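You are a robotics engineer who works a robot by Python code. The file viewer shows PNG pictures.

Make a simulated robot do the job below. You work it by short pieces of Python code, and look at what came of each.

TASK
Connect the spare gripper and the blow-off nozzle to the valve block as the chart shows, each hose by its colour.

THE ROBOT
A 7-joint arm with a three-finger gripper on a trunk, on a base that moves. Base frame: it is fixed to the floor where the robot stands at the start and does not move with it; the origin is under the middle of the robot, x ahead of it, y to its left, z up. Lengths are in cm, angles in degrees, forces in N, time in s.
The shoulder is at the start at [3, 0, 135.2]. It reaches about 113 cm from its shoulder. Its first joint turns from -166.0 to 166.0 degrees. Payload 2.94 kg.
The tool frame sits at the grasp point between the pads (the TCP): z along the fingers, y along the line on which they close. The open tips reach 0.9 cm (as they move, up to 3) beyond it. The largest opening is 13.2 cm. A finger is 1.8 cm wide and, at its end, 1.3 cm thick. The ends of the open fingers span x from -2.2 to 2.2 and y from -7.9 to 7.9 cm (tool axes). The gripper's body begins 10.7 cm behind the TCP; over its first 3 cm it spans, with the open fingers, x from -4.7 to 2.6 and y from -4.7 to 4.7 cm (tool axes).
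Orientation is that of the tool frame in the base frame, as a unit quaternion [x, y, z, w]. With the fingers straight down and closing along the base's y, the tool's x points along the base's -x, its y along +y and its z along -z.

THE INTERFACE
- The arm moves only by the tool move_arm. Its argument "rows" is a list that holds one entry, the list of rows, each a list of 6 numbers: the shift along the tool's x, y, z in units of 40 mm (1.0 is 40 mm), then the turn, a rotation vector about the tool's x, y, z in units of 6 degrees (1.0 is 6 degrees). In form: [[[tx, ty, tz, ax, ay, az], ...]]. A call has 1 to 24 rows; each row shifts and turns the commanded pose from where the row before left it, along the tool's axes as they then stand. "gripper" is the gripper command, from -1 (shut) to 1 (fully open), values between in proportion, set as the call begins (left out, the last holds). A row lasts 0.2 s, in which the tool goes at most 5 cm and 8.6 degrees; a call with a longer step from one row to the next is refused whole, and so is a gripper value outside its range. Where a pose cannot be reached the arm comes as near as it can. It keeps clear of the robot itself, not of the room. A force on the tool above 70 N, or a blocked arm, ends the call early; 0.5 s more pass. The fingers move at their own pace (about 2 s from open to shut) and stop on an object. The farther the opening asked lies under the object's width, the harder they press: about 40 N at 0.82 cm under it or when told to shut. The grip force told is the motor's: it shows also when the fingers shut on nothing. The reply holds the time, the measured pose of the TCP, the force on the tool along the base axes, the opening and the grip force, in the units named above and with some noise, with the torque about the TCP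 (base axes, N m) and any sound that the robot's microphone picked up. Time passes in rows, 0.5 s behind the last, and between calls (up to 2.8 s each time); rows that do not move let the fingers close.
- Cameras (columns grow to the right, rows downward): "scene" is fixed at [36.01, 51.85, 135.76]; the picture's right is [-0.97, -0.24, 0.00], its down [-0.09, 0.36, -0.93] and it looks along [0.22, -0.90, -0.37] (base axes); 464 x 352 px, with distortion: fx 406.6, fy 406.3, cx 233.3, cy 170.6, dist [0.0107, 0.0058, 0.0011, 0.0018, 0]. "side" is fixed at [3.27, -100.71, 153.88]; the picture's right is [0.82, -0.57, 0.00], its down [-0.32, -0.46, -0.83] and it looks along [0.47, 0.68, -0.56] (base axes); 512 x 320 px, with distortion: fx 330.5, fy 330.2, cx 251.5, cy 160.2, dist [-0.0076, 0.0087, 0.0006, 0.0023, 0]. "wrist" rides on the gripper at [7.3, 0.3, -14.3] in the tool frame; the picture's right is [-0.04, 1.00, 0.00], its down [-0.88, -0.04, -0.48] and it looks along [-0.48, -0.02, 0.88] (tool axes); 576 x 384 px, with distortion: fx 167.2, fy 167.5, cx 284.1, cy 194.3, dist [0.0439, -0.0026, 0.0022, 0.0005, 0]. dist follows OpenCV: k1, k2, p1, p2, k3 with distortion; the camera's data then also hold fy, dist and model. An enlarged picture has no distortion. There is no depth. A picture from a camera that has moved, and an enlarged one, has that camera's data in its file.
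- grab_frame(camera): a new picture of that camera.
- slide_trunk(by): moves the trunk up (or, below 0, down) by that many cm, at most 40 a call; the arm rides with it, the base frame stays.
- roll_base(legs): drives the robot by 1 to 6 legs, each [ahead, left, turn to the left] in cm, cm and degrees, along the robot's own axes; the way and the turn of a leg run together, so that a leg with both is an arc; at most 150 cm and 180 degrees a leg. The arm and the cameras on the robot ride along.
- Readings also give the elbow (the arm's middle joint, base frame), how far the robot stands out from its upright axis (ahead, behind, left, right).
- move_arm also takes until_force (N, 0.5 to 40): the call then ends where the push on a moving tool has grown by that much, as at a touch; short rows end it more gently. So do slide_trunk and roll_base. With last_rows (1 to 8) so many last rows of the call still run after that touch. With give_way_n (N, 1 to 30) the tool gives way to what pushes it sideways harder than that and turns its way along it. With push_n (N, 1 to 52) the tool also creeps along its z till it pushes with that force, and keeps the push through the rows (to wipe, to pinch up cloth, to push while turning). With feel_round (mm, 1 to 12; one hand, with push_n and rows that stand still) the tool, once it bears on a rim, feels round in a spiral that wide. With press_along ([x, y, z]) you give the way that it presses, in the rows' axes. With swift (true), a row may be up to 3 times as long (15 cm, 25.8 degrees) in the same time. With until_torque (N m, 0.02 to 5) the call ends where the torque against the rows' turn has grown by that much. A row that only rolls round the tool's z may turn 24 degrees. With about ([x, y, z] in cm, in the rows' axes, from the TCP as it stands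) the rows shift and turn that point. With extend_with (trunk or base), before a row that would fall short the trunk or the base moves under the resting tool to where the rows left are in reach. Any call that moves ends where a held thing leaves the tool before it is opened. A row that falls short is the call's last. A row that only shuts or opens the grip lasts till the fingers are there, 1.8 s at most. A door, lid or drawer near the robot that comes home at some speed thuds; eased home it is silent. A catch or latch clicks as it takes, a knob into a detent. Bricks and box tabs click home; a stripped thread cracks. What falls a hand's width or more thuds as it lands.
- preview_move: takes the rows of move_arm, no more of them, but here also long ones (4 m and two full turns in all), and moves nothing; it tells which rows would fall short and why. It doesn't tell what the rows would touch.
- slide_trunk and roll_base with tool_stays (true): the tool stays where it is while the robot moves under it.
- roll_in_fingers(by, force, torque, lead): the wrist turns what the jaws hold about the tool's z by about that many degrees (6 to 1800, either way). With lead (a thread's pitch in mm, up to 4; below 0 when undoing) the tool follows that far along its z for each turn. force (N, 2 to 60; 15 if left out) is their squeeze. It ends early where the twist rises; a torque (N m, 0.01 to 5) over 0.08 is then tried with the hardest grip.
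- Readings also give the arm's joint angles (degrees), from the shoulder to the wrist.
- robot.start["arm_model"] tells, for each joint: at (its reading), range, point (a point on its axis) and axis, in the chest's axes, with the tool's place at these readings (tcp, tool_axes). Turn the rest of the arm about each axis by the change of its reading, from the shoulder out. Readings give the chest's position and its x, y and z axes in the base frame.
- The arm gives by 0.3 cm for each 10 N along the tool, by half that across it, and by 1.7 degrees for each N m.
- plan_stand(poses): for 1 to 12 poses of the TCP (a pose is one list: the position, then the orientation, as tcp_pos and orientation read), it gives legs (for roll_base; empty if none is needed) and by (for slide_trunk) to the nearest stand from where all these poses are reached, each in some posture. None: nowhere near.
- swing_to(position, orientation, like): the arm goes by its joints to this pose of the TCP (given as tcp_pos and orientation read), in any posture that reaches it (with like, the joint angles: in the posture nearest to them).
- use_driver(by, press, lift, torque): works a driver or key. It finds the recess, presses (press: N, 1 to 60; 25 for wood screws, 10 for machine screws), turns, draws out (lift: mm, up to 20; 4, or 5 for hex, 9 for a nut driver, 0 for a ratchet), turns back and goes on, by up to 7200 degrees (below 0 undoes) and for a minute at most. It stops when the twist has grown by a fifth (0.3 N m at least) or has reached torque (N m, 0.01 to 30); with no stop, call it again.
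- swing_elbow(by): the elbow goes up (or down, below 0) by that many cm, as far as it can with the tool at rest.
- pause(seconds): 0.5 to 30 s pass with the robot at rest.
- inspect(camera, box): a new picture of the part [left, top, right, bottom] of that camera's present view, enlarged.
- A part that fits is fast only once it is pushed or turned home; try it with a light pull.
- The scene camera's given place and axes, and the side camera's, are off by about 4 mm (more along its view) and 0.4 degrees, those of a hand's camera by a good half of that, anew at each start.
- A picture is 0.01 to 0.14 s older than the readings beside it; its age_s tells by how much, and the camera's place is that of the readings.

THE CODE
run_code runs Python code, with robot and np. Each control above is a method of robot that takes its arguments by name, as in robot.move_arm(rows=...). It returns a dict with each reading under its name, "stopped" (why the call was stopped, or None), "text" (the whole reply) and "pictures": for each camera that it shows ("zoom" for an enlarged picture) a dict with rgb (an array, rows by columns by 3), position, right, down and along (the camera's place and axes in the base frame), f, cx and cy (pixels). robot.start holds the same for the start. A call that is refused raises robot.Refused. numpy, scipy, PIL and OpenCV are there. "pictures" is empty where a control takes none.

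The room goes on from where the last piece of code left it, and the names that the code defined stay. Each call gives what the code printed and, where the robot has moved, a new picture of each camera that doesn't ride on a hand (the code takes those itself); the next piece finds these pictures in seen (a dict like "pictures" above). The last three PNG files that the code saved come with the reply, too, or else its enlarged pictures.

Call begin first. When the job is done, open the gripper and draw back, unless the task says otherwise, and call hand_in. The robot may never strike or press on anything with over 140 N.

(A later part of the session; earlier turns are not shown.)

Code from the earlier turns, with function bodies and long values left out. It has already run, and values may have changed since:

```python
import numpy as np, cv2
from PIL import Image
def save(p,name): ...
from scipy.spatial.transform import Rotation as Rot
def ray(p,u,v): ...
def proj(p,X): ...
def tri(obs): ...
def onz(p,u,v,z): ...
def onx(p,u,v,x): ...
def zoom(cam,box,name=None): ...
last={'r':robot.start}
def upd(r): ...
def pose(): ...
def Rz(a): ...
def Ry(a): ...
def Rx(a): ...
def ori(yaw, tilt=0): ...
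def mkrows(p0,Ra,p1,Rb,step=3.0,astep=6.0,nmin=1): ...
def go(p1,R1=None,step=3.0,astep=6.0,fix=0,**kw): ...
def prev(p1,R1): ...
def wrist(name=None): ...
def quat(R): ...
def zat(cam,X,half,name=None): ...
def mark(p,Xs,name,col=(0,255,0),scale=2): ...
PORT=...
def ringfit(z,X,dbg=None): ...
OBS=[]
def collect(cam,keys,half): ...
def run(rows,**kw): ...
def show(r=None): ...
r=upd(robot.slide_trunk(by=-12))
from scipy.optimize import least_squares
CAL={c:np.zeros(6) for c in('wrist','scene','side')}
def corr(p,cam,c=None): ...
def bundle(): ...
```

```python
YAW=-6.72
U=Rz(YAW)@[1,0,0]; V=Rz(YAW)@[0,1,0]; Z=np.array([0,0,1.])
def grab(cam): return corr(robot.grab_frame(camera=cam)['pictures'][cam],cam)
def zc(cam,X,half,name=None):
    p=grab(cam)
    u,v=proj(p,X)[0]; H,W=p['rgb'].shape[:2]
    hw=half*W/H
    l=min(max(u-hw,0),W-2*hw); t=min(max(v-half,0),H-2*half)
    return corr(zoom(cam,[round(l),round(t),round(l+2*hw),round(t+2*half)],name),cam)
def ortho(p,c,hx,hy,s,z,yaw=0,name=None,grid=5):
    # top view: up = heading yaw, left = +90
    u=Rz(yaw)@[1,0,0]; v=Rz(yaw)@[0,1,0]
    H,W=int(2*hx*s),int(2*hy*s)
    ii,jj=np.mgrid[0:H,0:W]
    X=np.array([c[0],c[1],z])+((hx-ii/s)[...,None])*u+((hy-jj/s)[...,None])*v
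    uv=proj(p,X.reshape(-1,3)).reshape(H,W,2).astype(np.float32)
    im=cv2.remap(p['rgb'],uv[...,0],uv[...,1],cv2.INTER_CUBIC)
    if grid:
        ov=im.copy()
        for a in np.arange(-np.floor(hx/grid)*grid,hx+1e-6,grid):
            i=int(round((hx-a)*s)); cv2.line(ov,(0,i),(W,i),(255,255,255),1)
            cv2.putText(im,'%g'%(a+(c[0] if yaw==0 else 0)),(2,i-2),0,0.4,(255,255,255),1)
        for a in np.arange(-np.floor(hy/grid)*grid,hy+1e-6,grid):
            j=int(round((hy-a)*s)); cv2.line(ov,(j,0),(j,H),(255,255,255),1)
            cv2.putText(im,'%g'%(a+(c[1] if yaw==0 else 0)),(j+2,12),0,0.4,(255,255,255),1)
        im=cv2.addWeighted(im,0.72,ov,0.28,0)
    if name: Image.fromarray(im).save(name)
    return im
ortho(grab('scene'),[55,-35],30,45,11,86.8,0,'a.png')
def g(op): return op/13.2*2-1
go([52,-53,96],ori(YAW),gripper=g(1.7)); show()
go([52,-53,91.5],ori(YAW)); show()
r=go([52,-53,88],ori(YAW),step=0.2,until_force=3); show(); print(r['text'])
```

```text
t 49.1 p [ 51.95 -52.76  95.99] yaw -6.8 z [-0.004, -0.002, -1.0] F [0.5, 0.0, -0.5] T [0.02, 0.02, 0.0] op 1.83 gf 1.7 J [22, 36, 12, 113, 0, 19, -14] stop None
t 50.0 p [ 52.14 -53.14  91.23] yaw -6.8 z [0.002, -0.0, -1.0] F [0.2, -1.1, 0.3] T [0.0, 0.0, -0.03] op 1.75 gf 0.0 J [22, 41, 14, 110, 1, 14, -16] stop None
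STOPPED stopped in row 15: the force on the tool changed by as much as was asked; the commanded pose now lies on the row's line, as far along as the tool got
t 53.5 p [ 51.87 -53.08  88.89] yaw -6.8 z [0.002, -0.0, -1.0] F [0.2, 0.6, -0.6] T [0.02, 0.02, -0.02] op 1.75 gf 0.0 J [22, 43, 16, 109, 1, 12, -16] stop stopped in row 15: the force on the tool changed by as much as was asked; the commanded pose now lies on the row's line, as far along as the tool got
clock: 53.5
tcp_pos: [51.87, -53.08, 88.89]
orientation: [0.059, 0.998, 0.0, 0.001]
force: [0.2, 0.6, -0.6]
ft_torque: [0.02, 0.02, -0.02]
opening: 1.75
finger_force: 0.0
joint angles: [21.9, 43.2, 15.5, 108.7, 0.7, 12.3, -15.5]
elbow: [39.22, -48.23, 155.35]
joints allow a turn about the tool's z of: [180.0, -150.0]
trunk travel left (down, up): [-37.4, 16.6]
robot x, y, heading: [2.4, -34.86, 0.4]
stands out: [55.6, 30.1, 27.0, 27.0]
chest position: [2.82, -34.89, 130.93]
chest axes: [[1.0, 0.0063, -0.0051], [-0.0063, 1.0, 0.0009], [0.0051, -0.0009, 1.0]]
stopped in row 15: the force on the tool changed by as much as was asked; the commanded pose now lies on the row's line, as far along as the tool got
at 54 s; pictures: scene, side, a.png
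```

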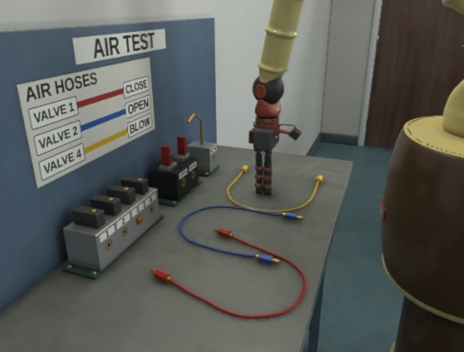

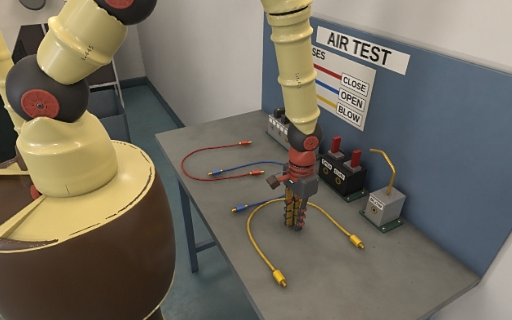

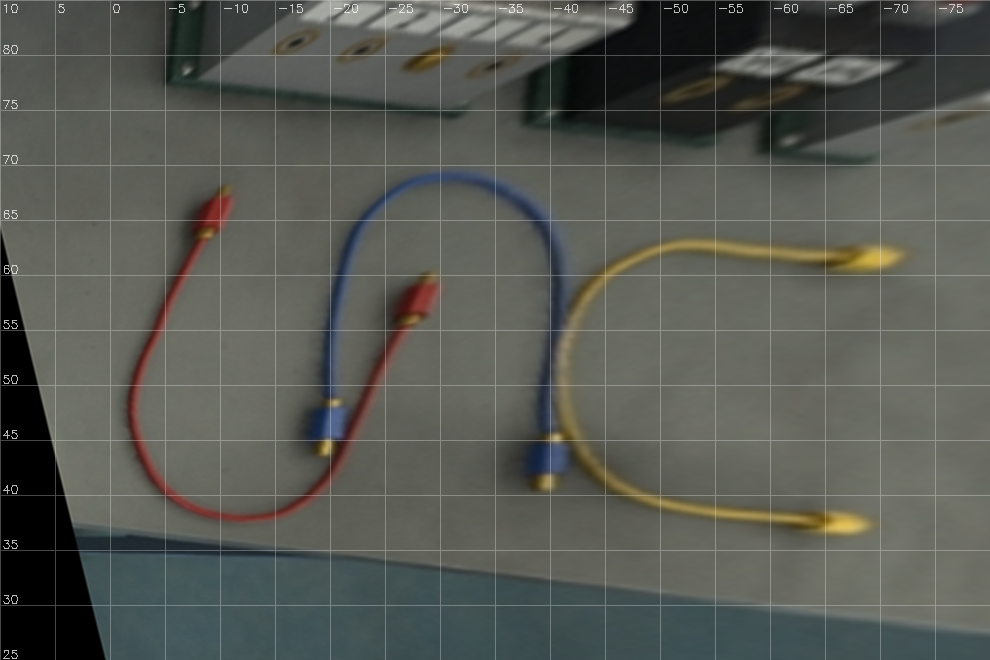

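```python
def still(n=3,**kw): return run([[0]*6]*n,**kw)
def rel(d,step=3.0,**kw):
    p,R=pose(); return run(mkrows(p,R,p+np.array(d,float),R,step),**kw)
for i in range(4):
    rel([0,0,-0.06]); still(3); show()
    if last['r']['mean force'][2]>4: break
p,R=pose()
zc('scene',p-[0,0,2],29,'a.png')
rel([0,0,8]); 
r=upd(robot.slide_trunk(by=-14,tool_stays=True)); show(); print(r['text'])
```

```text
t 54.5 p [ 51.92 -53.07  88.92] yaw -6.8 z [0.002, -0.0, -1.0] F [-0.25, -0.12, 1.74] T [0.0, 0.0, -0.01] op 1.75 gf 0.0 J [22, 43, 16, 109, 1, 12, -16] stop None
t 55.6 p [ 51.93 -53.07  88.91] yaw -6.8 z [0.0, 0.0, -1.0] F [-2.21, -0.55, 4.98] T [-0.02, 0.09, 0.02] op 1.75 gf 0.1 J [22, 43, 16, 108, 0, 12, -15] stop None
t 59.4 p [ 51.97 -53.46  96.82] yaw -6.8 z [0.002, -0.0, -1.0] F [0.4, 0.7, -0.3] T [0.01, -0.03, 0.0] op 1.75 gf 0.1 J [22, 21, 9, 115, 0, 35, -15] stop None
clock: 59.4
tcp_pos: [51.97, -53.46, 96.82]
orientation: [0.059, 0.998, 0.0, 0.001]
force: [0.4, 0.7, -0.3]
ft_torque: [0.01, -0.03, 0.0]
opening: 1.75
finger_force: 0.1
joint angles: [22.2, 20.8, 9.4, 114.8, 0.3, 34.6, -15.4]
elbow: [26.34, -43.28, 155.54]
trunk travel left (down, up): [-23.4, 30.6]
robot x, y, heading: [2.4, -34.86, 0.4]
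stands out: [56.1, 30.1, 27.0, 27.0]
chest position: [2.61, -34.81, 117.2]
chest axes: [[1.0, 0.0063, -0.004], [-0.0063, 1.0, 0.0005], [0.004, -0.0005, 1.0]]
at 59 s; pictures: scene, side, a.png
```

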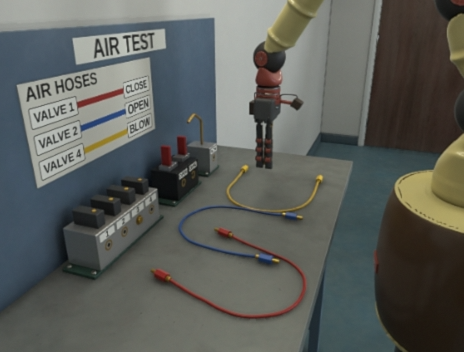

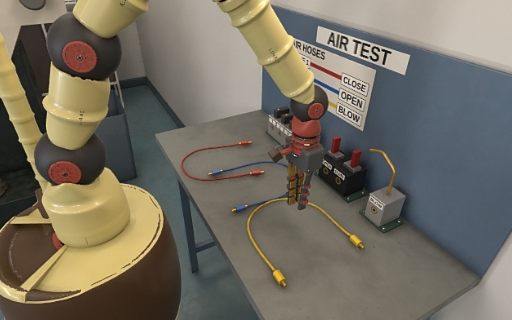

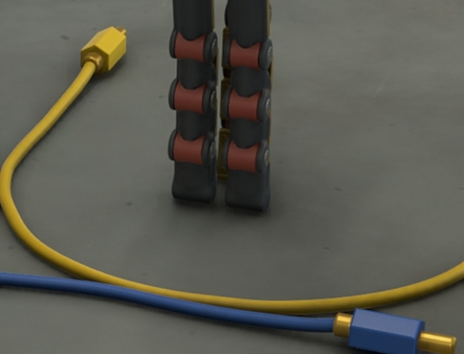

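```python
def goto(p1,R1=None,tol=0.06,n=3,**kw):
    if R1 is None: R1=pose()[1]
    r=go(p1,R1,**kw)
    if r['stopped'] or r.get('short'): return r
    r=still(2)
    for i in range(n):
        p,R=pose()
        if np.linalg.norm(p-p1)<tol*1.7 and np.degrees(np.linalg.norm(Rot.from_matrix(R.T@R1).as_rotvec()))<0.3: break
        r=run(mkrows(p,R,np.array(p1,float),R1)+[[0]*6]*2)
        if r['stopped'] or r.get('short'): break
    return r
go([52,-45,100],ori(YAW),gripper=g(6))
goto([63.5,-8.5,94],ori(-25)); show()
zr=zc('wrist',[65.3,-9.3,87],36,'a.png')
ortho(zr,[65.3,-9.3],4.5,3,90,87.0,-25,'b.png',grid=1);
zs=zc('scene',[65.3,-9.3,87.5],29,'c.png')
```

```text
t 68.1 p [63.48 -8.67 94.  ] yaw -25.1 z [0.0, 0.0, -1.0] F [-0.18, 0.11, -0.18] T [0.02, 0.02, 0.01] op 5.98 gf 0.1 J [-24, 36, 8, 92, 0, 43, 49] stop None
at 68 s; pictures: scene, side, a.png, b.png, c.png
```

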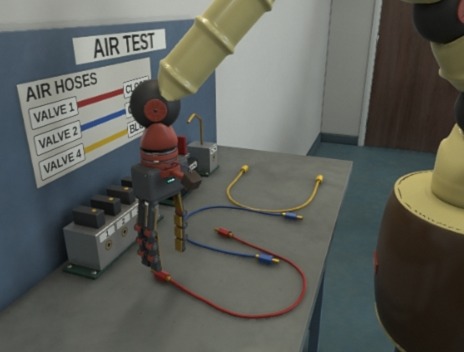

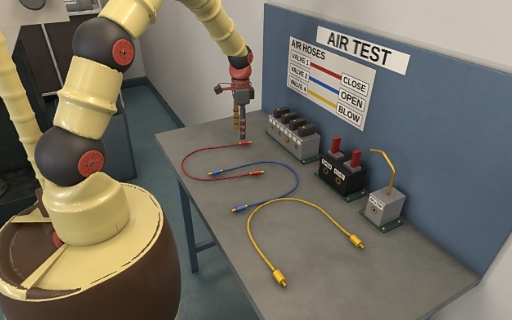

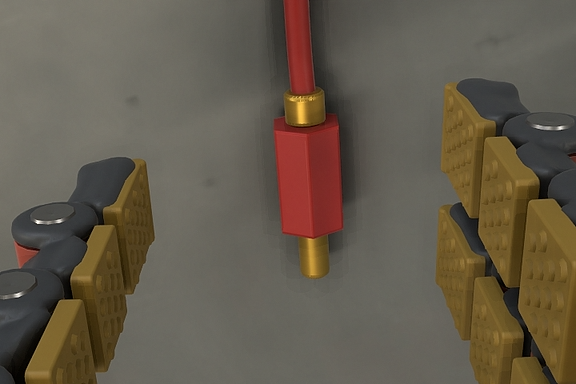

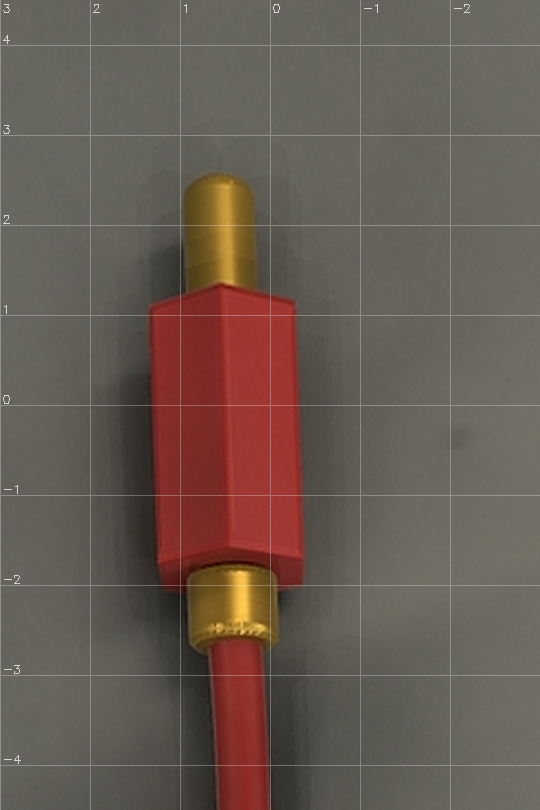

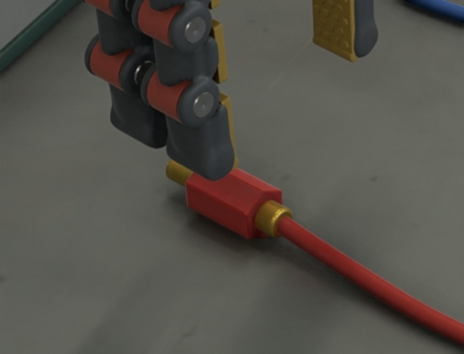

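```python
LB,LS=2.8,1.6
def plugmodel(F,d,roll=0):
    d=np.array(d,float);d/=np.linalg.norm(d); s=np.cross(Z,d); s/=np.linalg.norm(s); u=np.cross(d,s)
    def ring(t,r,n,ph=0): 
        a=np.radians(ph)+np.arange(n+1)*2*np.pi/n
        return np.array(F)+t*d+r*(np.cos(a)[:,None]*u+np.sin(a)[:,None]*s)
    A=ring(0,0.924,6,roll);B=ring(-LB,0.924,6,roll)
    return [A,B]+[np.array([a,b]) for a,b in zip(A,B)]+[ring(LS,0.4,24),ring(-LB-0.7,0.5,24),np.array([F-(LB+1.5)*d,F+(LS+0.6)*d])]
def overlay(p,lines,name=None,scale=2,col=(0,255,0),im=None):
    if im is None: im=cv2.resize(p['rgb'],None,fx=scale,fy=scale,interpolation=cv2.INTER_CUBIC).copy()
    for L in lines:
        uv=(proj(p,L)+.5)*scale-.5
        cv2.polylines(im,[np.round(uv*16).astype(np.int32)],False,col,1,cv2.LINE_AA,4)
    if name: Image.fromarray(im).save(name)
    return im
def hd(a): return Rz(a)@np.array([1.,0,0])
def loc(c,yaw,a,b,z): return np.array([c[0],c[1],z])+a*hd(yaw)+b*hd(yaw+90)
F=loc([65.3,-9.3],-25,0.95,0.52,87.0); print(F)
overlay(zr,plugmodel(F,hd(-23.1)),'a.png'); overlay(zs,plugmodel(F,hd(-23.1)),'b.png');
```

```text
[66.38 -9.23 87.  ]
at 68 s; pictures: a.png, b.png
```

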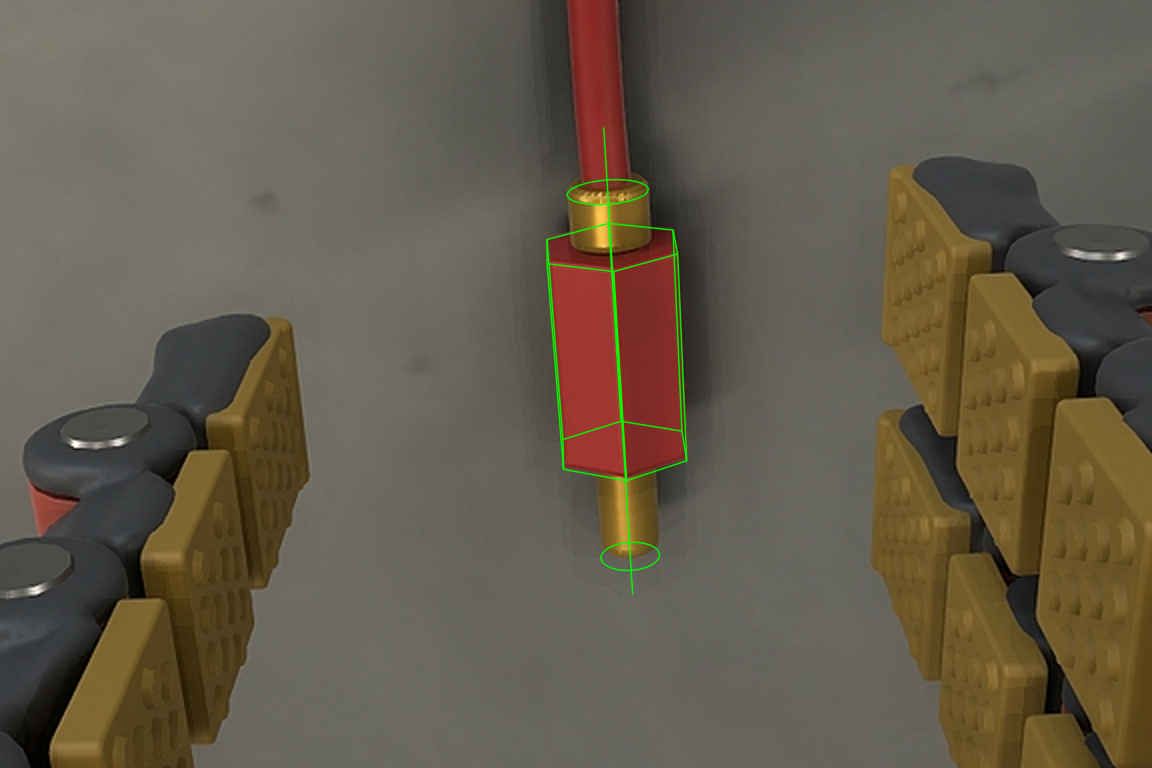

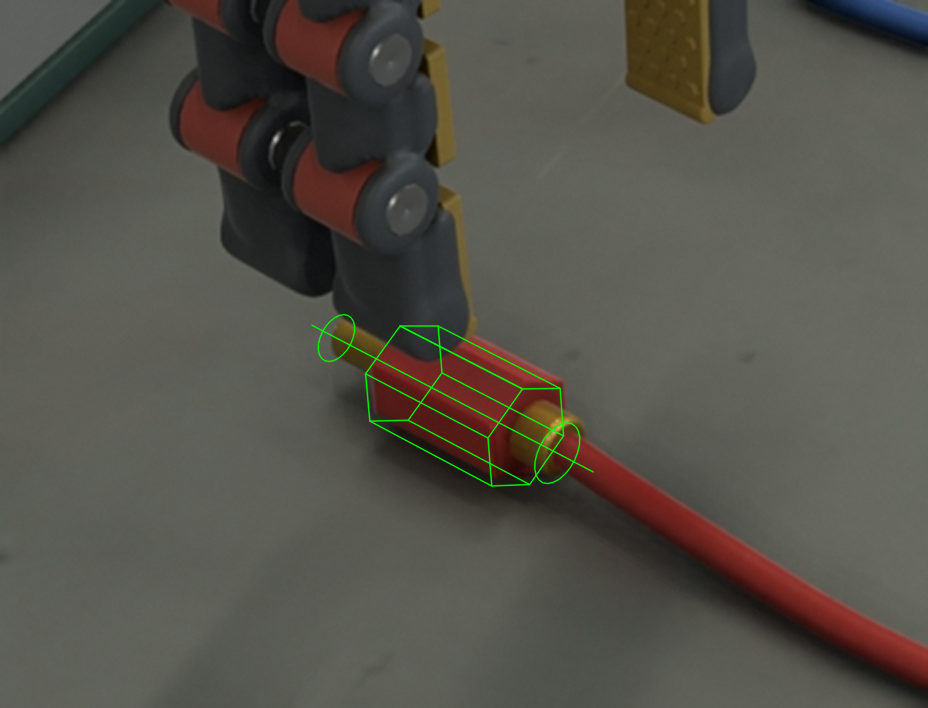

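```python
LS=1.5
def pick(F,yaw,back=2.05,op=3.6,zg=89.07):
    P=np.array(F)-back*hd(yaw); P[2]=zg
    goto(P+[0,0,2.6],ori(yaw),gripper=g(op)); 
    r=go(P,ori(yaw),step=0.5,until_force=6)
    if r['stopped']: show(); return r
    goto(P,ori(yaw)); show()
    return r
F=loc([65.3,-9.3],-25,0.90,0.52,87.12)
pick(F,-23.1)
z=zc('wrist',F-1.0*hd(-23.1),36,'a.png')
zs=zc('scene',F,29,'b.png')
```

```text
t 76.7 p [64.56 -8.37 89.12] yaw -22.7 z [-0.004, -0.001, -1.0] F [0.01, 0.25, -0.33] T [0.01, -0.03, -0.01] op 3.58 gf 0.1 J [-24, 41, 10, 89, 0, 40, 47] stop None
at 77 s; pictures: scene, side, a.png, b.png
```

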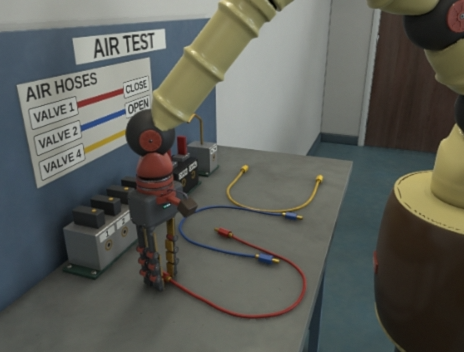

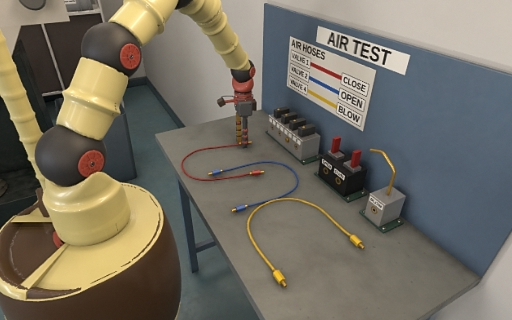

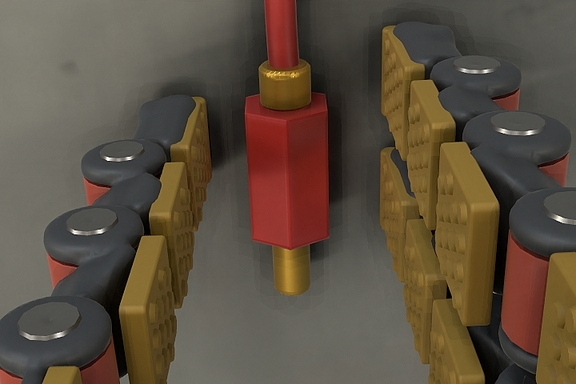

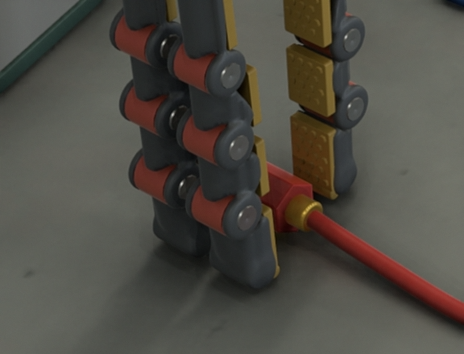

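```python
r=still(1,gripper=g(2.0)); r=still(2); show()
r=still(1,gripper=g(0.6)); r=still(3); show()
p,R=pose()
z=zc('wrist',p+R@[-1,0,2],36,'a.png')
rel([0,0,4.2],step=1); still(3); show()
p,R=pose()
zw=zc('wrist',p+R@[-1,0,2],36,'b.png')
zs=zc('scene',p+R@[-1,0,2],29,'c.png')
```

```text
t 78.0 p [64.47 -8.48 89.14] yaw -22.7 z [-0.005, -0.003, -1.0] F [0.24, -0.33, 0.17] T [0.0, 0.03, 0.05] op 1.97 gf 0.1 J [-24, 41, 10, 89, 0, 40, 47] stop None
t 79.9 p [64.49 -8.5  89.15] yaw -22.8 z [0.0, 0.0, -1.0] F [0.04, -0.18, 0.16] T [-0.02, 0.02, -0.02] op 1.79 gf 39.8 J [-24, 40, 10, 89, 0, 40, 47] stop None
t 82.0 p [64.51 -8.29 93.36] yaw -22.8 z [0.002, -0.0, -1.0] F [0.22, -0.1, -0.21] T [0.02, 0.02, -0.01] op 1.79 gf 39.7 J [-24, 37, 9, 90, 0, 43, 47] stop None
at 82 s; pictures: scene, side, a.png, b.png, c.png
```

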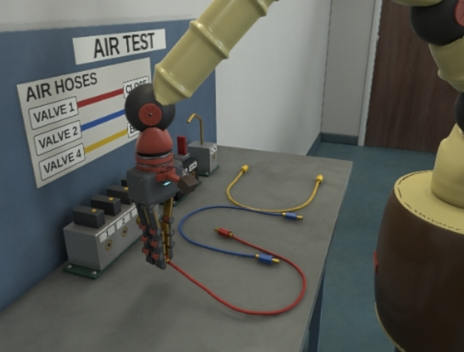

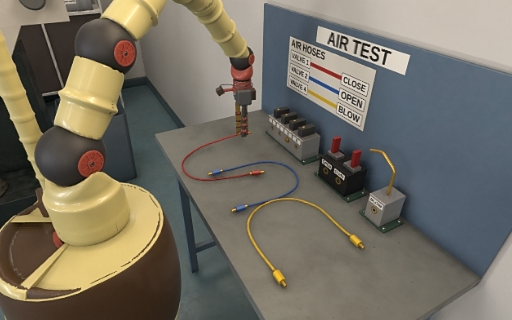

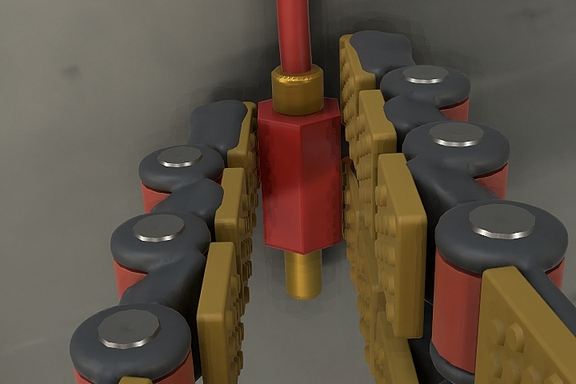

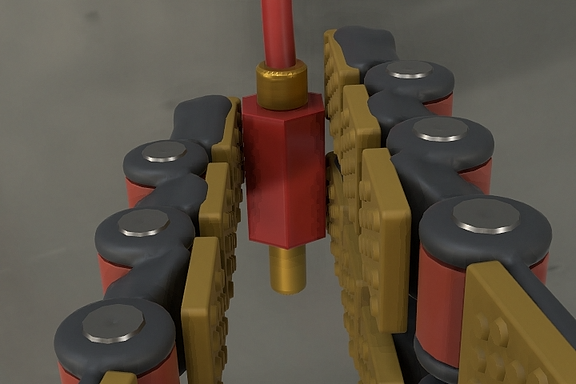

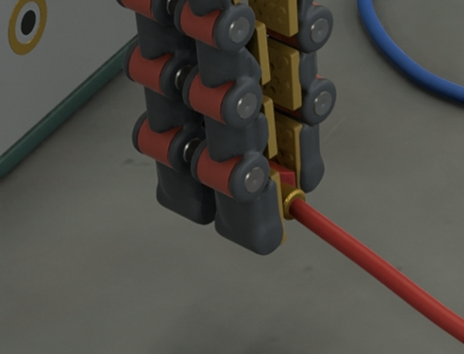

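```python
def yawof(R): return np.degrees(np.arctan2(-R[1,0],-R[0,0]))
def inhand(name,zt=2.03):
    p,R=pose(); c=p+R@[0,0,zt]
    z=zc('wrist',p+R@[-1,0,2],34)
    ortho(z,c,4.5,2,100,c[2],yawof(R)+1e-9,name,grid=1); return z
goto(PORT['v1']-U*(2.05+1.5+1.5)+Z*2.03,ori(YAW),step=1.5,astep=3); show()
zw=inhand('a.png')
p,R=pose()
Fh=p+R@[-2.05,0,2.03]
def portlines(k):
    a=np.linspace(0,2*np.pi,25); P=PORT[k]
    return [P+r*(np.cos(a)[:,None]*Z+np.sin(a)[:,None]*V) for r in(0.45,1.15)]+[np.array([P,P-3*U])]
zw=zc('wrist',p+R@[-3,0,2],36)
overlay(zw,portlines('v1'),'b.png',col=(0,255,255),im=overlay(zw,plugmodel(Fh,-R[:,0])))
zs=zc('side',p+R@[-3,0,2],27)
overlay(zs,portlines('v1'),'c.png',col=(0,255,255),im=overlay(zs,plugmodel(Fh,-R[:,0])));
```

```text
t 86.2 p [71.97 -9.99 93.19] yaw -6.5 z [-0.004, 0.006, -1.0] F [0.1, 0.25, -0.5] T [-0.01, -0.01, 0.05] op 1.85 gf 39.7 J [-20, 45, 6, 78, 1, 50, 26] stop None
at 86 s; pictures: scene, side, a.png, b.png, c.png
```

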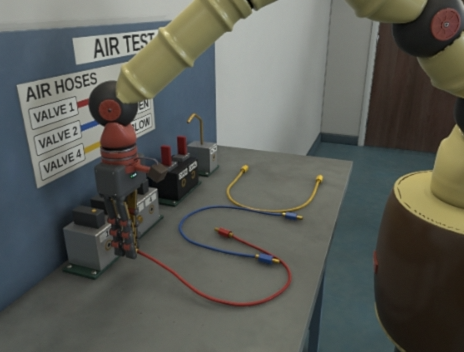

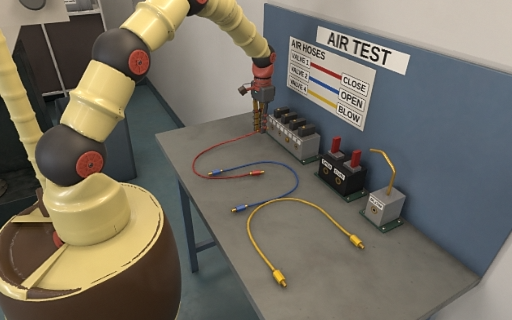

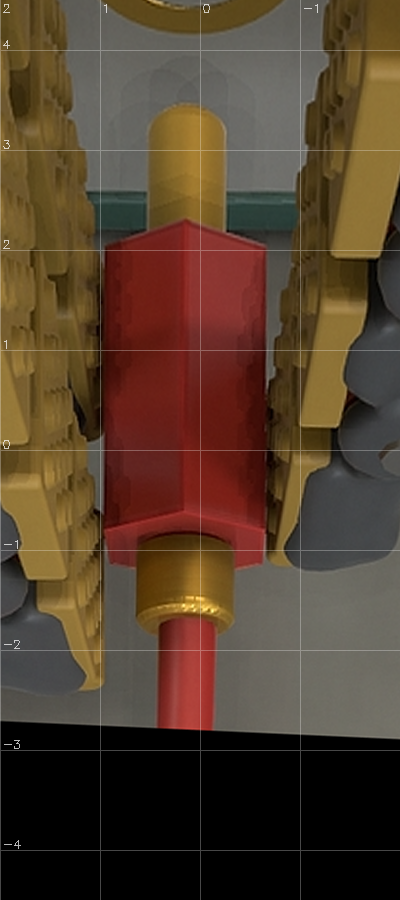

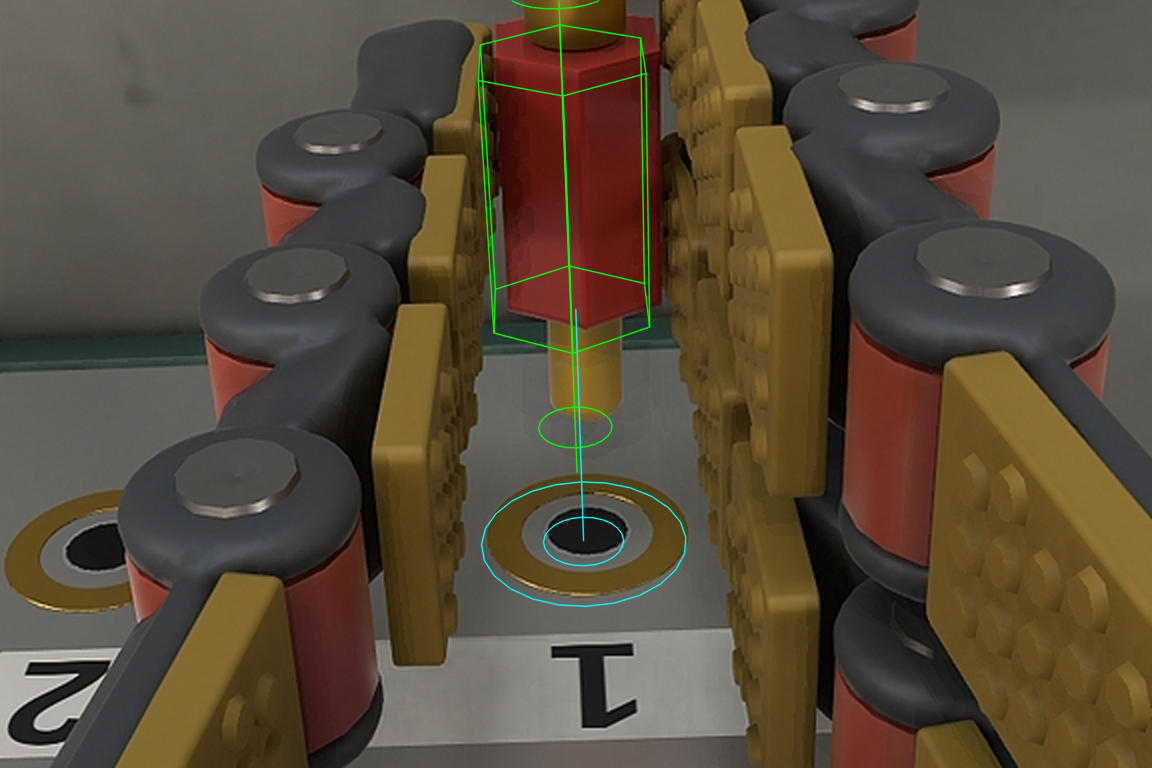

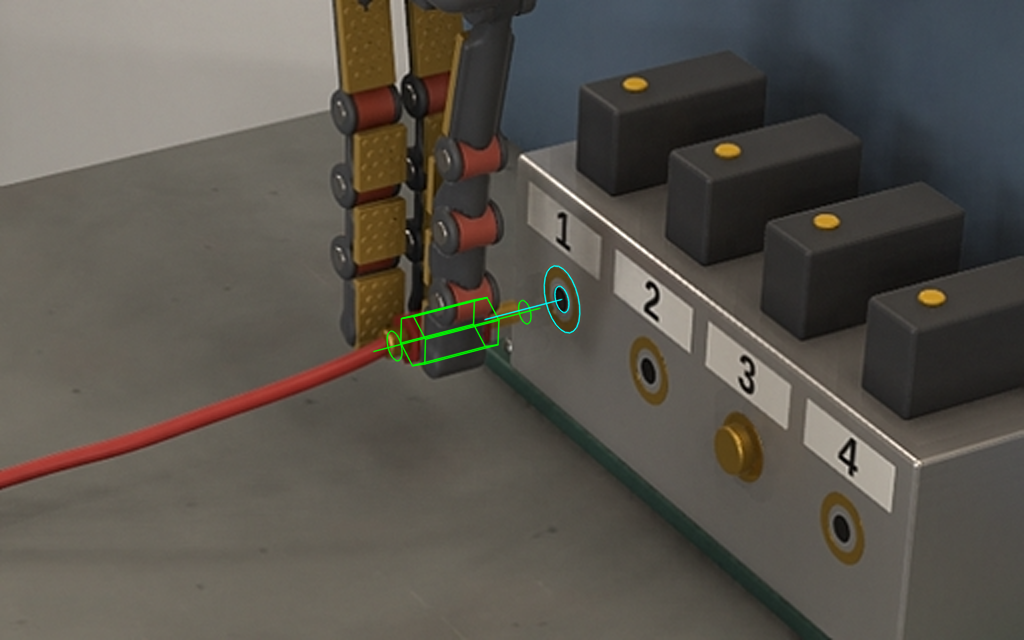

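```python
def uvz(k,tool=[0,0,2.03]):
    p,R=pose(); d=p+R@np.array(tool)-PORT[k]; return np.array([d@U,d@V,d[2]])
def extra(r):
    std={'stopped','text','clock','tcp_pos','orientation','force','mean force','ft_torque','opening','finger_force','joint angles','elbow','trunk travel left (down, up)','robot x, y, heading','stands out','chest position','chest axes','pictures',"joints allow a turn about the tool's z of"}
    e={k:v for k,v in r.items() if k not in std}
    if e: print('   EXTRA',e)
def fwd(d,step=0.15,**kw):
    n=int(np.ceil(abs(d)/step)); r=run([[-d/n/4,0,0,0,0,0]]*n,**kw); extra(r); return r
print(uvz('v1'))
fwd(1.3,0.3,until_force=5); still(3); show(); print(uvz('v1'))
p,R=pose(); zc('wrist',p+R@[-3,0,2],32,'a.png')
r=fwd(1.3,0.1,until_force=6); print(r['text']); still(3); show(); print(uvz('v1'))
p,R=pose(); zc('wrist',p+R@[-3,0,2],32,'b.png'); zc('side',p+R@[-3,0,2],27,'c.png');
```

```text
[-5.02 -0.06 -0.07]
t 88.4 p [ 73.26 -10.14  93.18] yaw -6.5 z [-0.004, 0.006, -1.0] F [-0.02, -0.18, 0.13] T [-0.05, 0.01, 0.03] op 1.85 gf 40.1 J [-19, 47, 6, 76, 1, 51, 26] stop None
[-3.73 -0.06 -0.08]
STOPPED stopped in row 8: the force on the tool changed by as much as was asked; the commanded pose now lies on the row's line, as far along as the tool got
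   EXTRA {'stopped in row 8': "the force on the tool changed by as much as was asked; the commanded pose now lies on the row's line, as far along as the tool got"}
clock: 90.6
tcp_pos: [73.7, -10.02, 93.17]
orientation: [0.058, 0.998, 0.002, -0.003]
force: [-2.8, -1.6, 0.5]
ft_torque: [-0.01, 0.04, -0.1]
opening: 1.85
finger_force: 39.7
joint angles: [-19.2, 47.8, 5.2, 74.6, 0.5, 52.3, 25.9]
elbow: [40.06, -22.68, 142.57]
joints allow a turn about the tool's z of: [140.0, -190.0]
trunk travel left (down, up): [-23.7, 30.3]
robot x, y, heading: [2.4, -34.86, 0.4]
stands out: [78.0, 30.1, 29.7, 27.0]
chest position: [2.84, -34.48, 117.19]
chest axes: [[1.0, 0.0062, -0.0057], [-0.0062, 1.0, -0.0026], [0.0057, 0.0026, 1.0]]
stopped in row 8: the force on the tool changed by as much as was asked; the commanded pose now lies on the row's line, as far along as the tool got
t 91.3 p [ 73.69 -10.01  93.17] yaw -6.7 z [-0.006, 0.004, -1.0] F [-1.99, -1.64, 0.28] T [-0.05, 0.03, -0.06] op 1.85 gf 39.7 J [-19, 48, 5, 75, 0, 52, 26] stop None
[-3.32  0.12 -0.09]
at 91 s; pictures: scene, side, a.png, b.png, c.png
```

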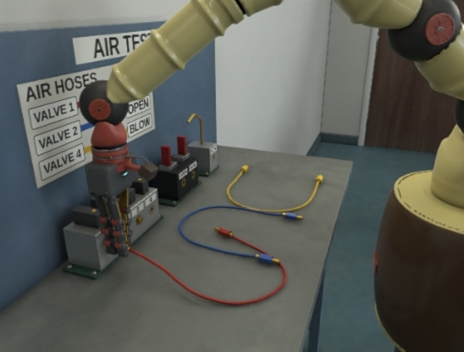

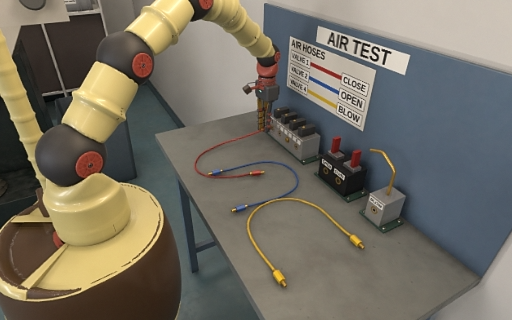

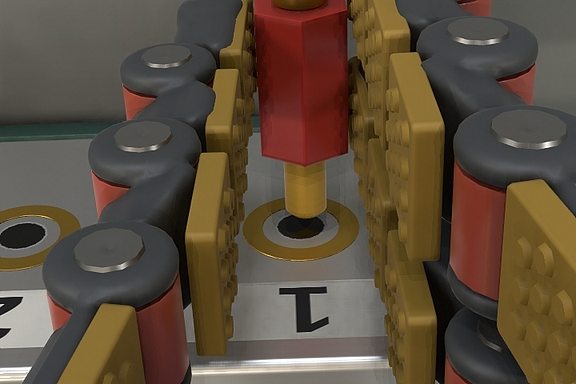

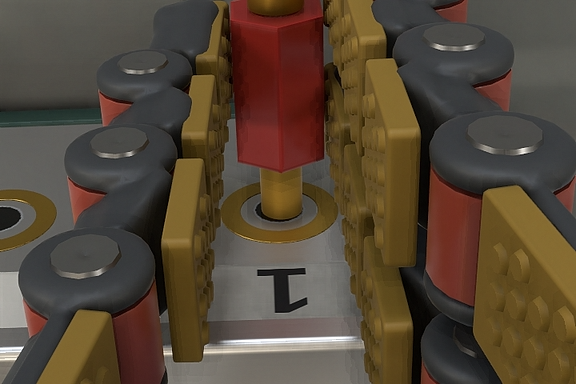

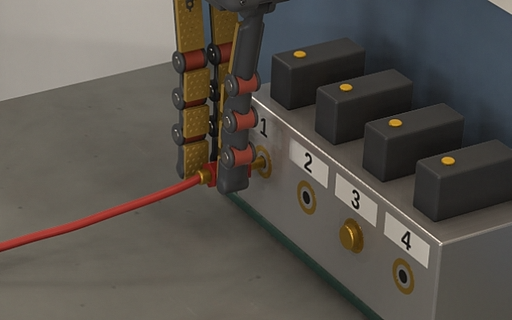

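```python
def tmove(dx=0,dy=0,dz=0,n=1,ns=3,**kw):
    # forward, left, up (fingers down)
    r=run([[-dx/4/n,dy/4/n,-dz/4/n,0,0,0]]*n+[[0]*6]*ns,**kw); extra(r); return r
tmove(0,-0.14,0); show(); print(uvz('v1'))
r=fwd(1.0,0.1,until_force=8); still(3); show(); print(uvz('v1'))
p,R=pose(); zc('wrist',p+R@[-3,0,2],32,'b.png'); zc('side',p+R@[-3,0,2],27,'c.png');
```

```text
t 92.5 p [ 73.71 -10.19  93.11] yaw -6.5 z [-0.004, 0.006, -1.0] F [-0.3, -0.21, -0.04] T [0.02, -0.02, -0.01] op 1.85 gf 39.4 J [-19, 48, 5, 75, 1, 52, 26] stop None
[-3.27 -0.05 -0.15]
t 95.5 p [ 74.43 -10.28  93.17] yaw -6.3 z [-0.006, 0.004, -1.0] F [-7.0, 1.32, 3.19] T [0.0, 0.01, 0.04] op 1.85 gf 39.6 J [-19, 49, 5, 73, 1, 53, 25] stop None
[-2.55 -0.06 -0.09]
at 96 s; pictures: scene, side, b.png, c.png
```

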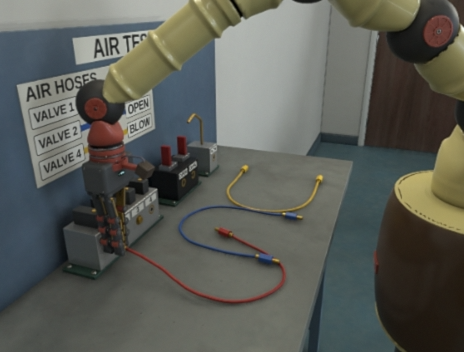

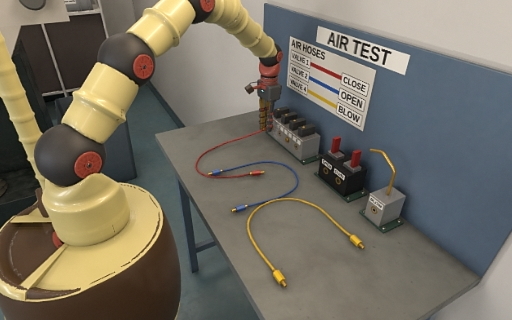

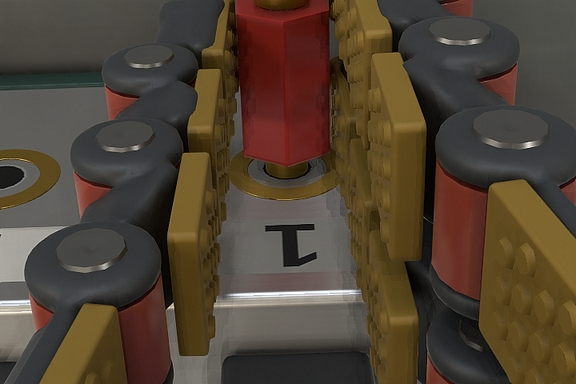

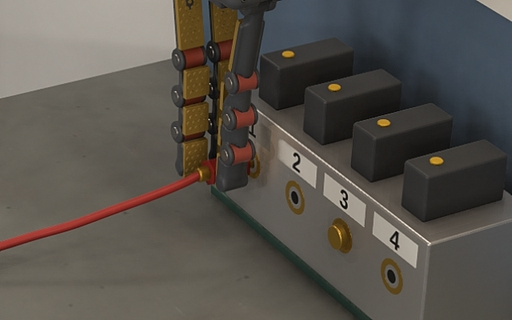

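```python
tmove(0,0.03,0.06); show(); print(uvz('v1'))
for i in range(5):
    r=tmove(0.12,0,0); show(); print(uvz('v1'))
    if r['mean force'][0]<-22: break
p,R=pose(); zc('wrist',p+R@[-3,0,2],32,'b.png'); zc('scene',p+R@[-3,0,2],29,'c.png');
```

```text
t 96.4 p [ 74.46 -10.28  93.18] yaw -6.4 z [-0.01, 0.007, -1.0] F [-8.08, 1.29, 1.76] T [0.03, 0.1, 0.01] op 1.85 gf 39.9 J [-19, 49, 5, 73, 1, 54, 25] stop None
[-2.53 -0.06 -0.08]
t 97.3 p [ 74.46 -10.28  93.18] yaw -6.4 z [-0.01, 0.007, -1.0] F [-7.6, 1.82, 1.95] T [0.02, 0.06, 0.04] op 1.85 gf 39.6 J [-19, 49, 5, 73, 1, 54, 25] stop None
[-2.53 -0.06 -0.08]
t 98.2 p [ 74.45 -10.29  93.27] yaw -6.4 z [-0.012, 0.007, -1.0] F [-9.95, 1.01, 1.88] T [0.01, 0.18, -0.01] op 1.85 gf 39.8 J [-19, 49, 5, 72, 1, 54, 25] stop None
[-2.54 -0.07  0.01]
t 99.1 p [ 74.64 -10.28  93.31] yaw -6.4 z [-0.016, 0.005, -1.0] F [-11.82, 0.63, 0.8] T [0.01, 0.2, -0.05] op 1.85 gf 39.9 J [-19, 50, 4, 72, 1, 54, 25] stop None
[-2.36 -0.04  0.05]
t 100.0 p [ 74.66 -10.3   93.31] yaw -6.3 z [-0.016, 0.005, -1.0] F [-12.68, 2.21, 1.23] T [0.04, 0.25, 0.03] op 1.85 gf 40.2 J [-19, 50, 4, 72, 1, 54, 25] stop None
[-2.34 -0.06  0.05]
t 100.9 p [ 74.66 -10.37  93.2 ] yaw -6.2 z [-0.012, 0.007, -1.0] F [-15.42, 4.31, 2.63] T [0.01, 0.01, 0.1] op 1.85 gf 40.3 J [-19, 50, 4, 72, 1, 54, 25] stop None
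[-2.32 -0.12 -0.06]
at 101 s; pictures: scene, side, b.png, c.png
```

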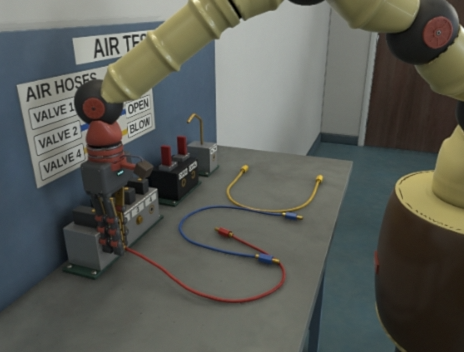

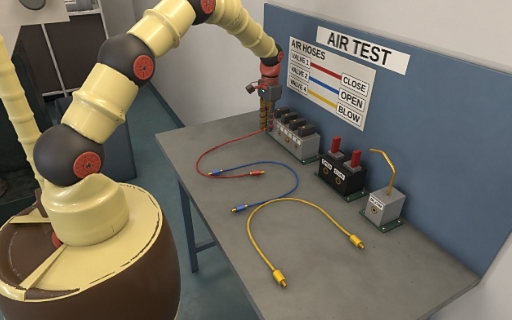

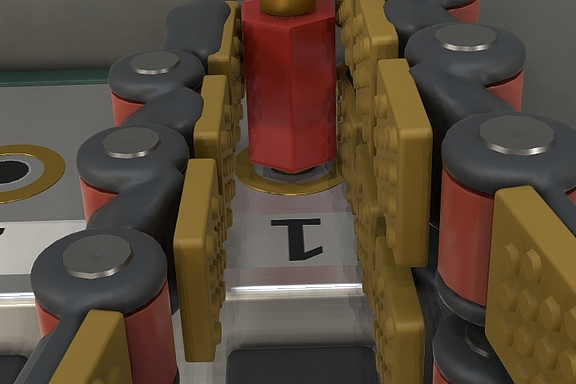

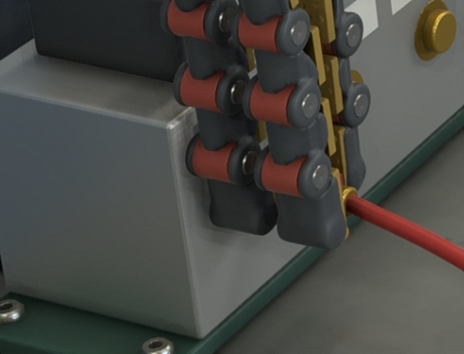

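```python
tmove(-0.45,0.05,0); show(); print(uvz('v1'))
still(1,gripper=g(2.8)); still(3); show(); print(uvz('v1'))
p,R=pose(); zc('wrist',p+R@[-2,0,2],34,'a.png')
goto(PORT['v1']-U*3.15+Z*1.9-V*0.05,ori(YAW,2)); show(); print(uvz('v1'))
zw=inhand('b.png',1.9)
p,R=pose(); zc('side',p+R@[-3,0,2],27,'c.png');
```

```text
t 101.8 p [ 74.66 -10.35  93.2 ] yaw -6.4 z [-0.008, 0.006, -1.0] F [-9.76, 0.74, 2.51] T [0.03, 0.06, 0.02] op 1.81 gf 40.1 J [-19, 49, 5, 72, 1, 54, 25] stop None
[-2.32 -0.1  -0.06]
t 104.3 p [ 74.73 -10.35  93.22] yaw -6.4 z [-0.008, 0.006, -1.0] F [-0.07, 0.18, 0.06] T [0.03, -0.01, -0.01] op 2.77 gf 0.1 J [-19, 49, 5, 73, 1, 54, 25] stop None
[-2.25 -0.09 -0.04]
t 106.2 p [ 73.88 -10.24  93.1 ] yaw -6.8 z [0.034, -0.0, -0.999] F [-0.16, -0.18, 0.2] T [-0.03, 0.01, -0.02] op 2.77 gf 0.1 J [-20, 46, 6, 76, -1, 49, 27] stop None
[-3.02 -0.09 -0.16]
at 106 s; pictures: scene, side, a.png, b.png, c.png
```

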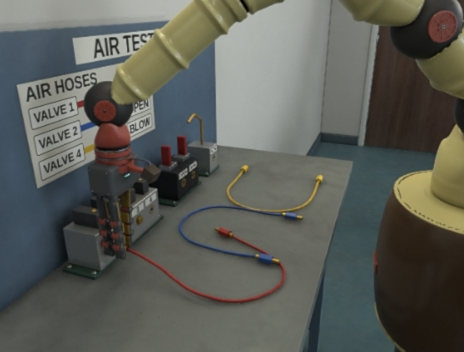

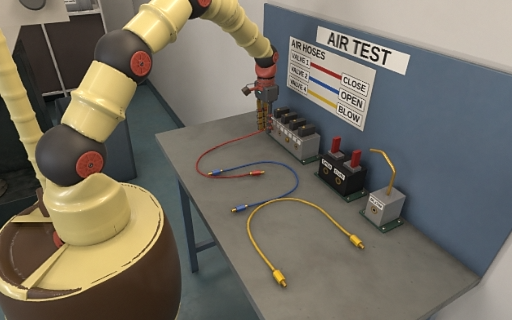

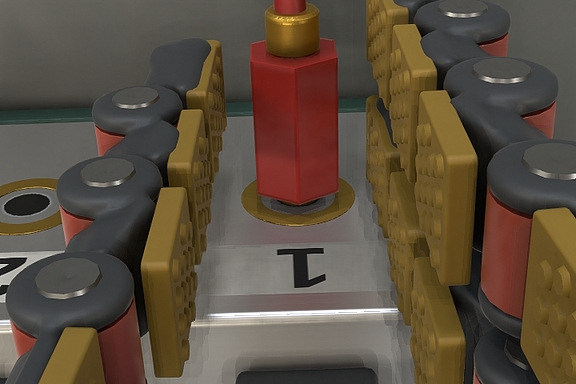

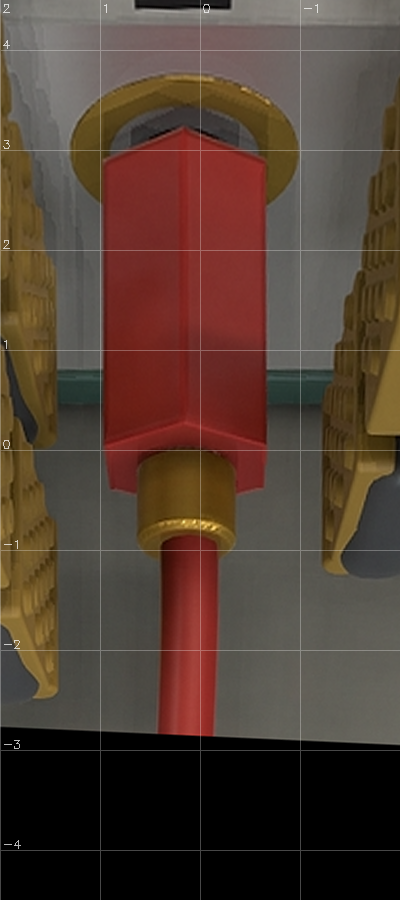

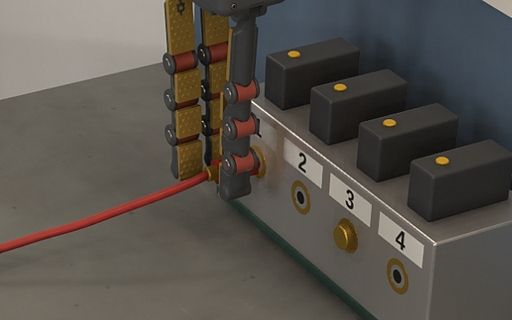

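```python
still(1,gripper=g(0.6)); still(3); show(); print(uvz('v1'))
for i in range(8):
    r=tmove(0.15,0,0); show(); print(uvz('v1'))
    if r['mean force'][0]<-26: break
print(r['text'])
zw=inhand('b.png',1.9)
p,R=pose(); zc('wrist',p+R@[-2,0,2],34,'a.png');
```

```text
t 108.1 p [ 73.92 -10.2   93.09] yaw -6.5 z [0.032, -0.002, -0.999] F [0.09, 1.5, 0.08] T [0.02, 0.01, 0.09] op 1.81 gf 40.1 J [-20, 46, 6, 76, -1, 49, 27] stop None
[-2.99 -0.05 -0.17]
t 109.0 p [ 73.93 -10.2   93.1 ] yaw -6.5 z [0.028, -0.002, -1.0] F [-3.31, 3.04, 0.01] T [0.03, 0.08, 0.08] op 1.81 gf 40.0 J [-19, 47, 6, 76, -1, 50, 27] stop None
[-2.99 -0.05 -0.16]
t 109.9 p [ 73.9  -10.2   93.02] yaw -6.5 z [0.026, 0.001, -1.0] F [-6.11, 3.22, -0.13] T [0.04, 0.1, 0.09] op 1.81 gf 39.8 J [-19, 47, 6, 75, -1, 50, 27] stop None
[-3.02 -0.05 -0.24]
t 110.8 p [ 73.91 -10.2   93.03] yaw -6.4 z [0.024, -0.001, -1.0] F [-9.42, 4.53, 0.35] T [0.1, 0.19, 0.14] op 1.81 gf 39.8 J [-19, 47, 6, 75, 0, 50, 26] stop None
[-3.02 -0.05 -0.23]
t 111.7 p [ 74.17 -10.22  93.2 ] yaw -6.5 z [0.024, -0.001, -1.0] F [-9.42, 4.41, 0.4] T [0.05, 0.15, 0.15] op 1.81 gf 39.8 J [-19, 47, 6, 75, 0, 50, 26] stop None
[-2.75 -0.04 -0.06]
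   EXTRA {'heard': 'snap'}
t 112.6 p [ 74.17 -10.27  93.03] yaw -6.5 z [0.024, -0.001, -1.0] F [-9.42, 4.09, 0.27] T [0.09, 0.16, 0.08] op 1.81 gf 40.0 J [-19, 48, 6, 75, 0, 51, 26] stop None heard:snap
[-2.75 -0.09 -0.23]
t 113.5 p [ 74.22 -10.28  93.03] yaw -6.4 z [0.02, -0.001, -1.0] F [-13.82, 5.46, 0.72] T [0.08, 0.16, 0.15] op 1.81 gf 40.0 J [-19, 48, 6, 74, 0, 51, 26] stop None
[-2.71 -0.09 -0.23]
t 114.4 p [ 74.31 -10.29  93.16] yaw -6.3 z [0.018, -0.001, -1.0] F [-17.72, 5.84, 2.17] T [0.09, 0.18, 0.15] op 1.81 gf 39.9 J [-19, 48, 6, 74, 0, 51, 26] stop None
[-2.62 -0.09 -0.1 ]
t 115.3 p [ 74.34 -10.29  93.11] yaw -6.4 z [0.01, -0.001, -1.0] F [-22.81, 6.84, 3.59] T [0.12, 0.34, 0.25] op 1.81 gf 39.6 J [-19, 49, 5, 73, 0, 52, 26] stop None
[-2.61 -0.09 -0.15]
clock: 115.3
tcp_pos: [74.34, -10.29, 93.11]
orientation: [0.056, 0.998, 0.0, 0.005]
force: [-22.8, 6.7, 3.4]
mean force: [-22.81, 6.84, 3.59]
ft_torque: [0.12, 0.34, 0.25]
opening: 1.81
finger_force: 39.6
joint angles: [-19.0, 48.6, 5.3, 73.3, -0.1, 51.9, 25.7]
elbow: [40.54, -22.44, 141.71]
joints allow a turn about the tool's z of: [140.0, -200.0]
trunk travel left (down, up): [-23.7, 30.3]
robot x, y, heading: [2.39, -34.86, 0.4]
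stands out: [78.1, 30.1, 29.7, 27.0]
chest position: [2.39, -34.36, 117.34]
chest axes: [[1.0, 0.0065, -0.002], [-0.0065, 1.0, -0.0038], [0.002, 0.0038, 1.0]]
at 115 s; pictures: scene, side, b.png, a.png
```

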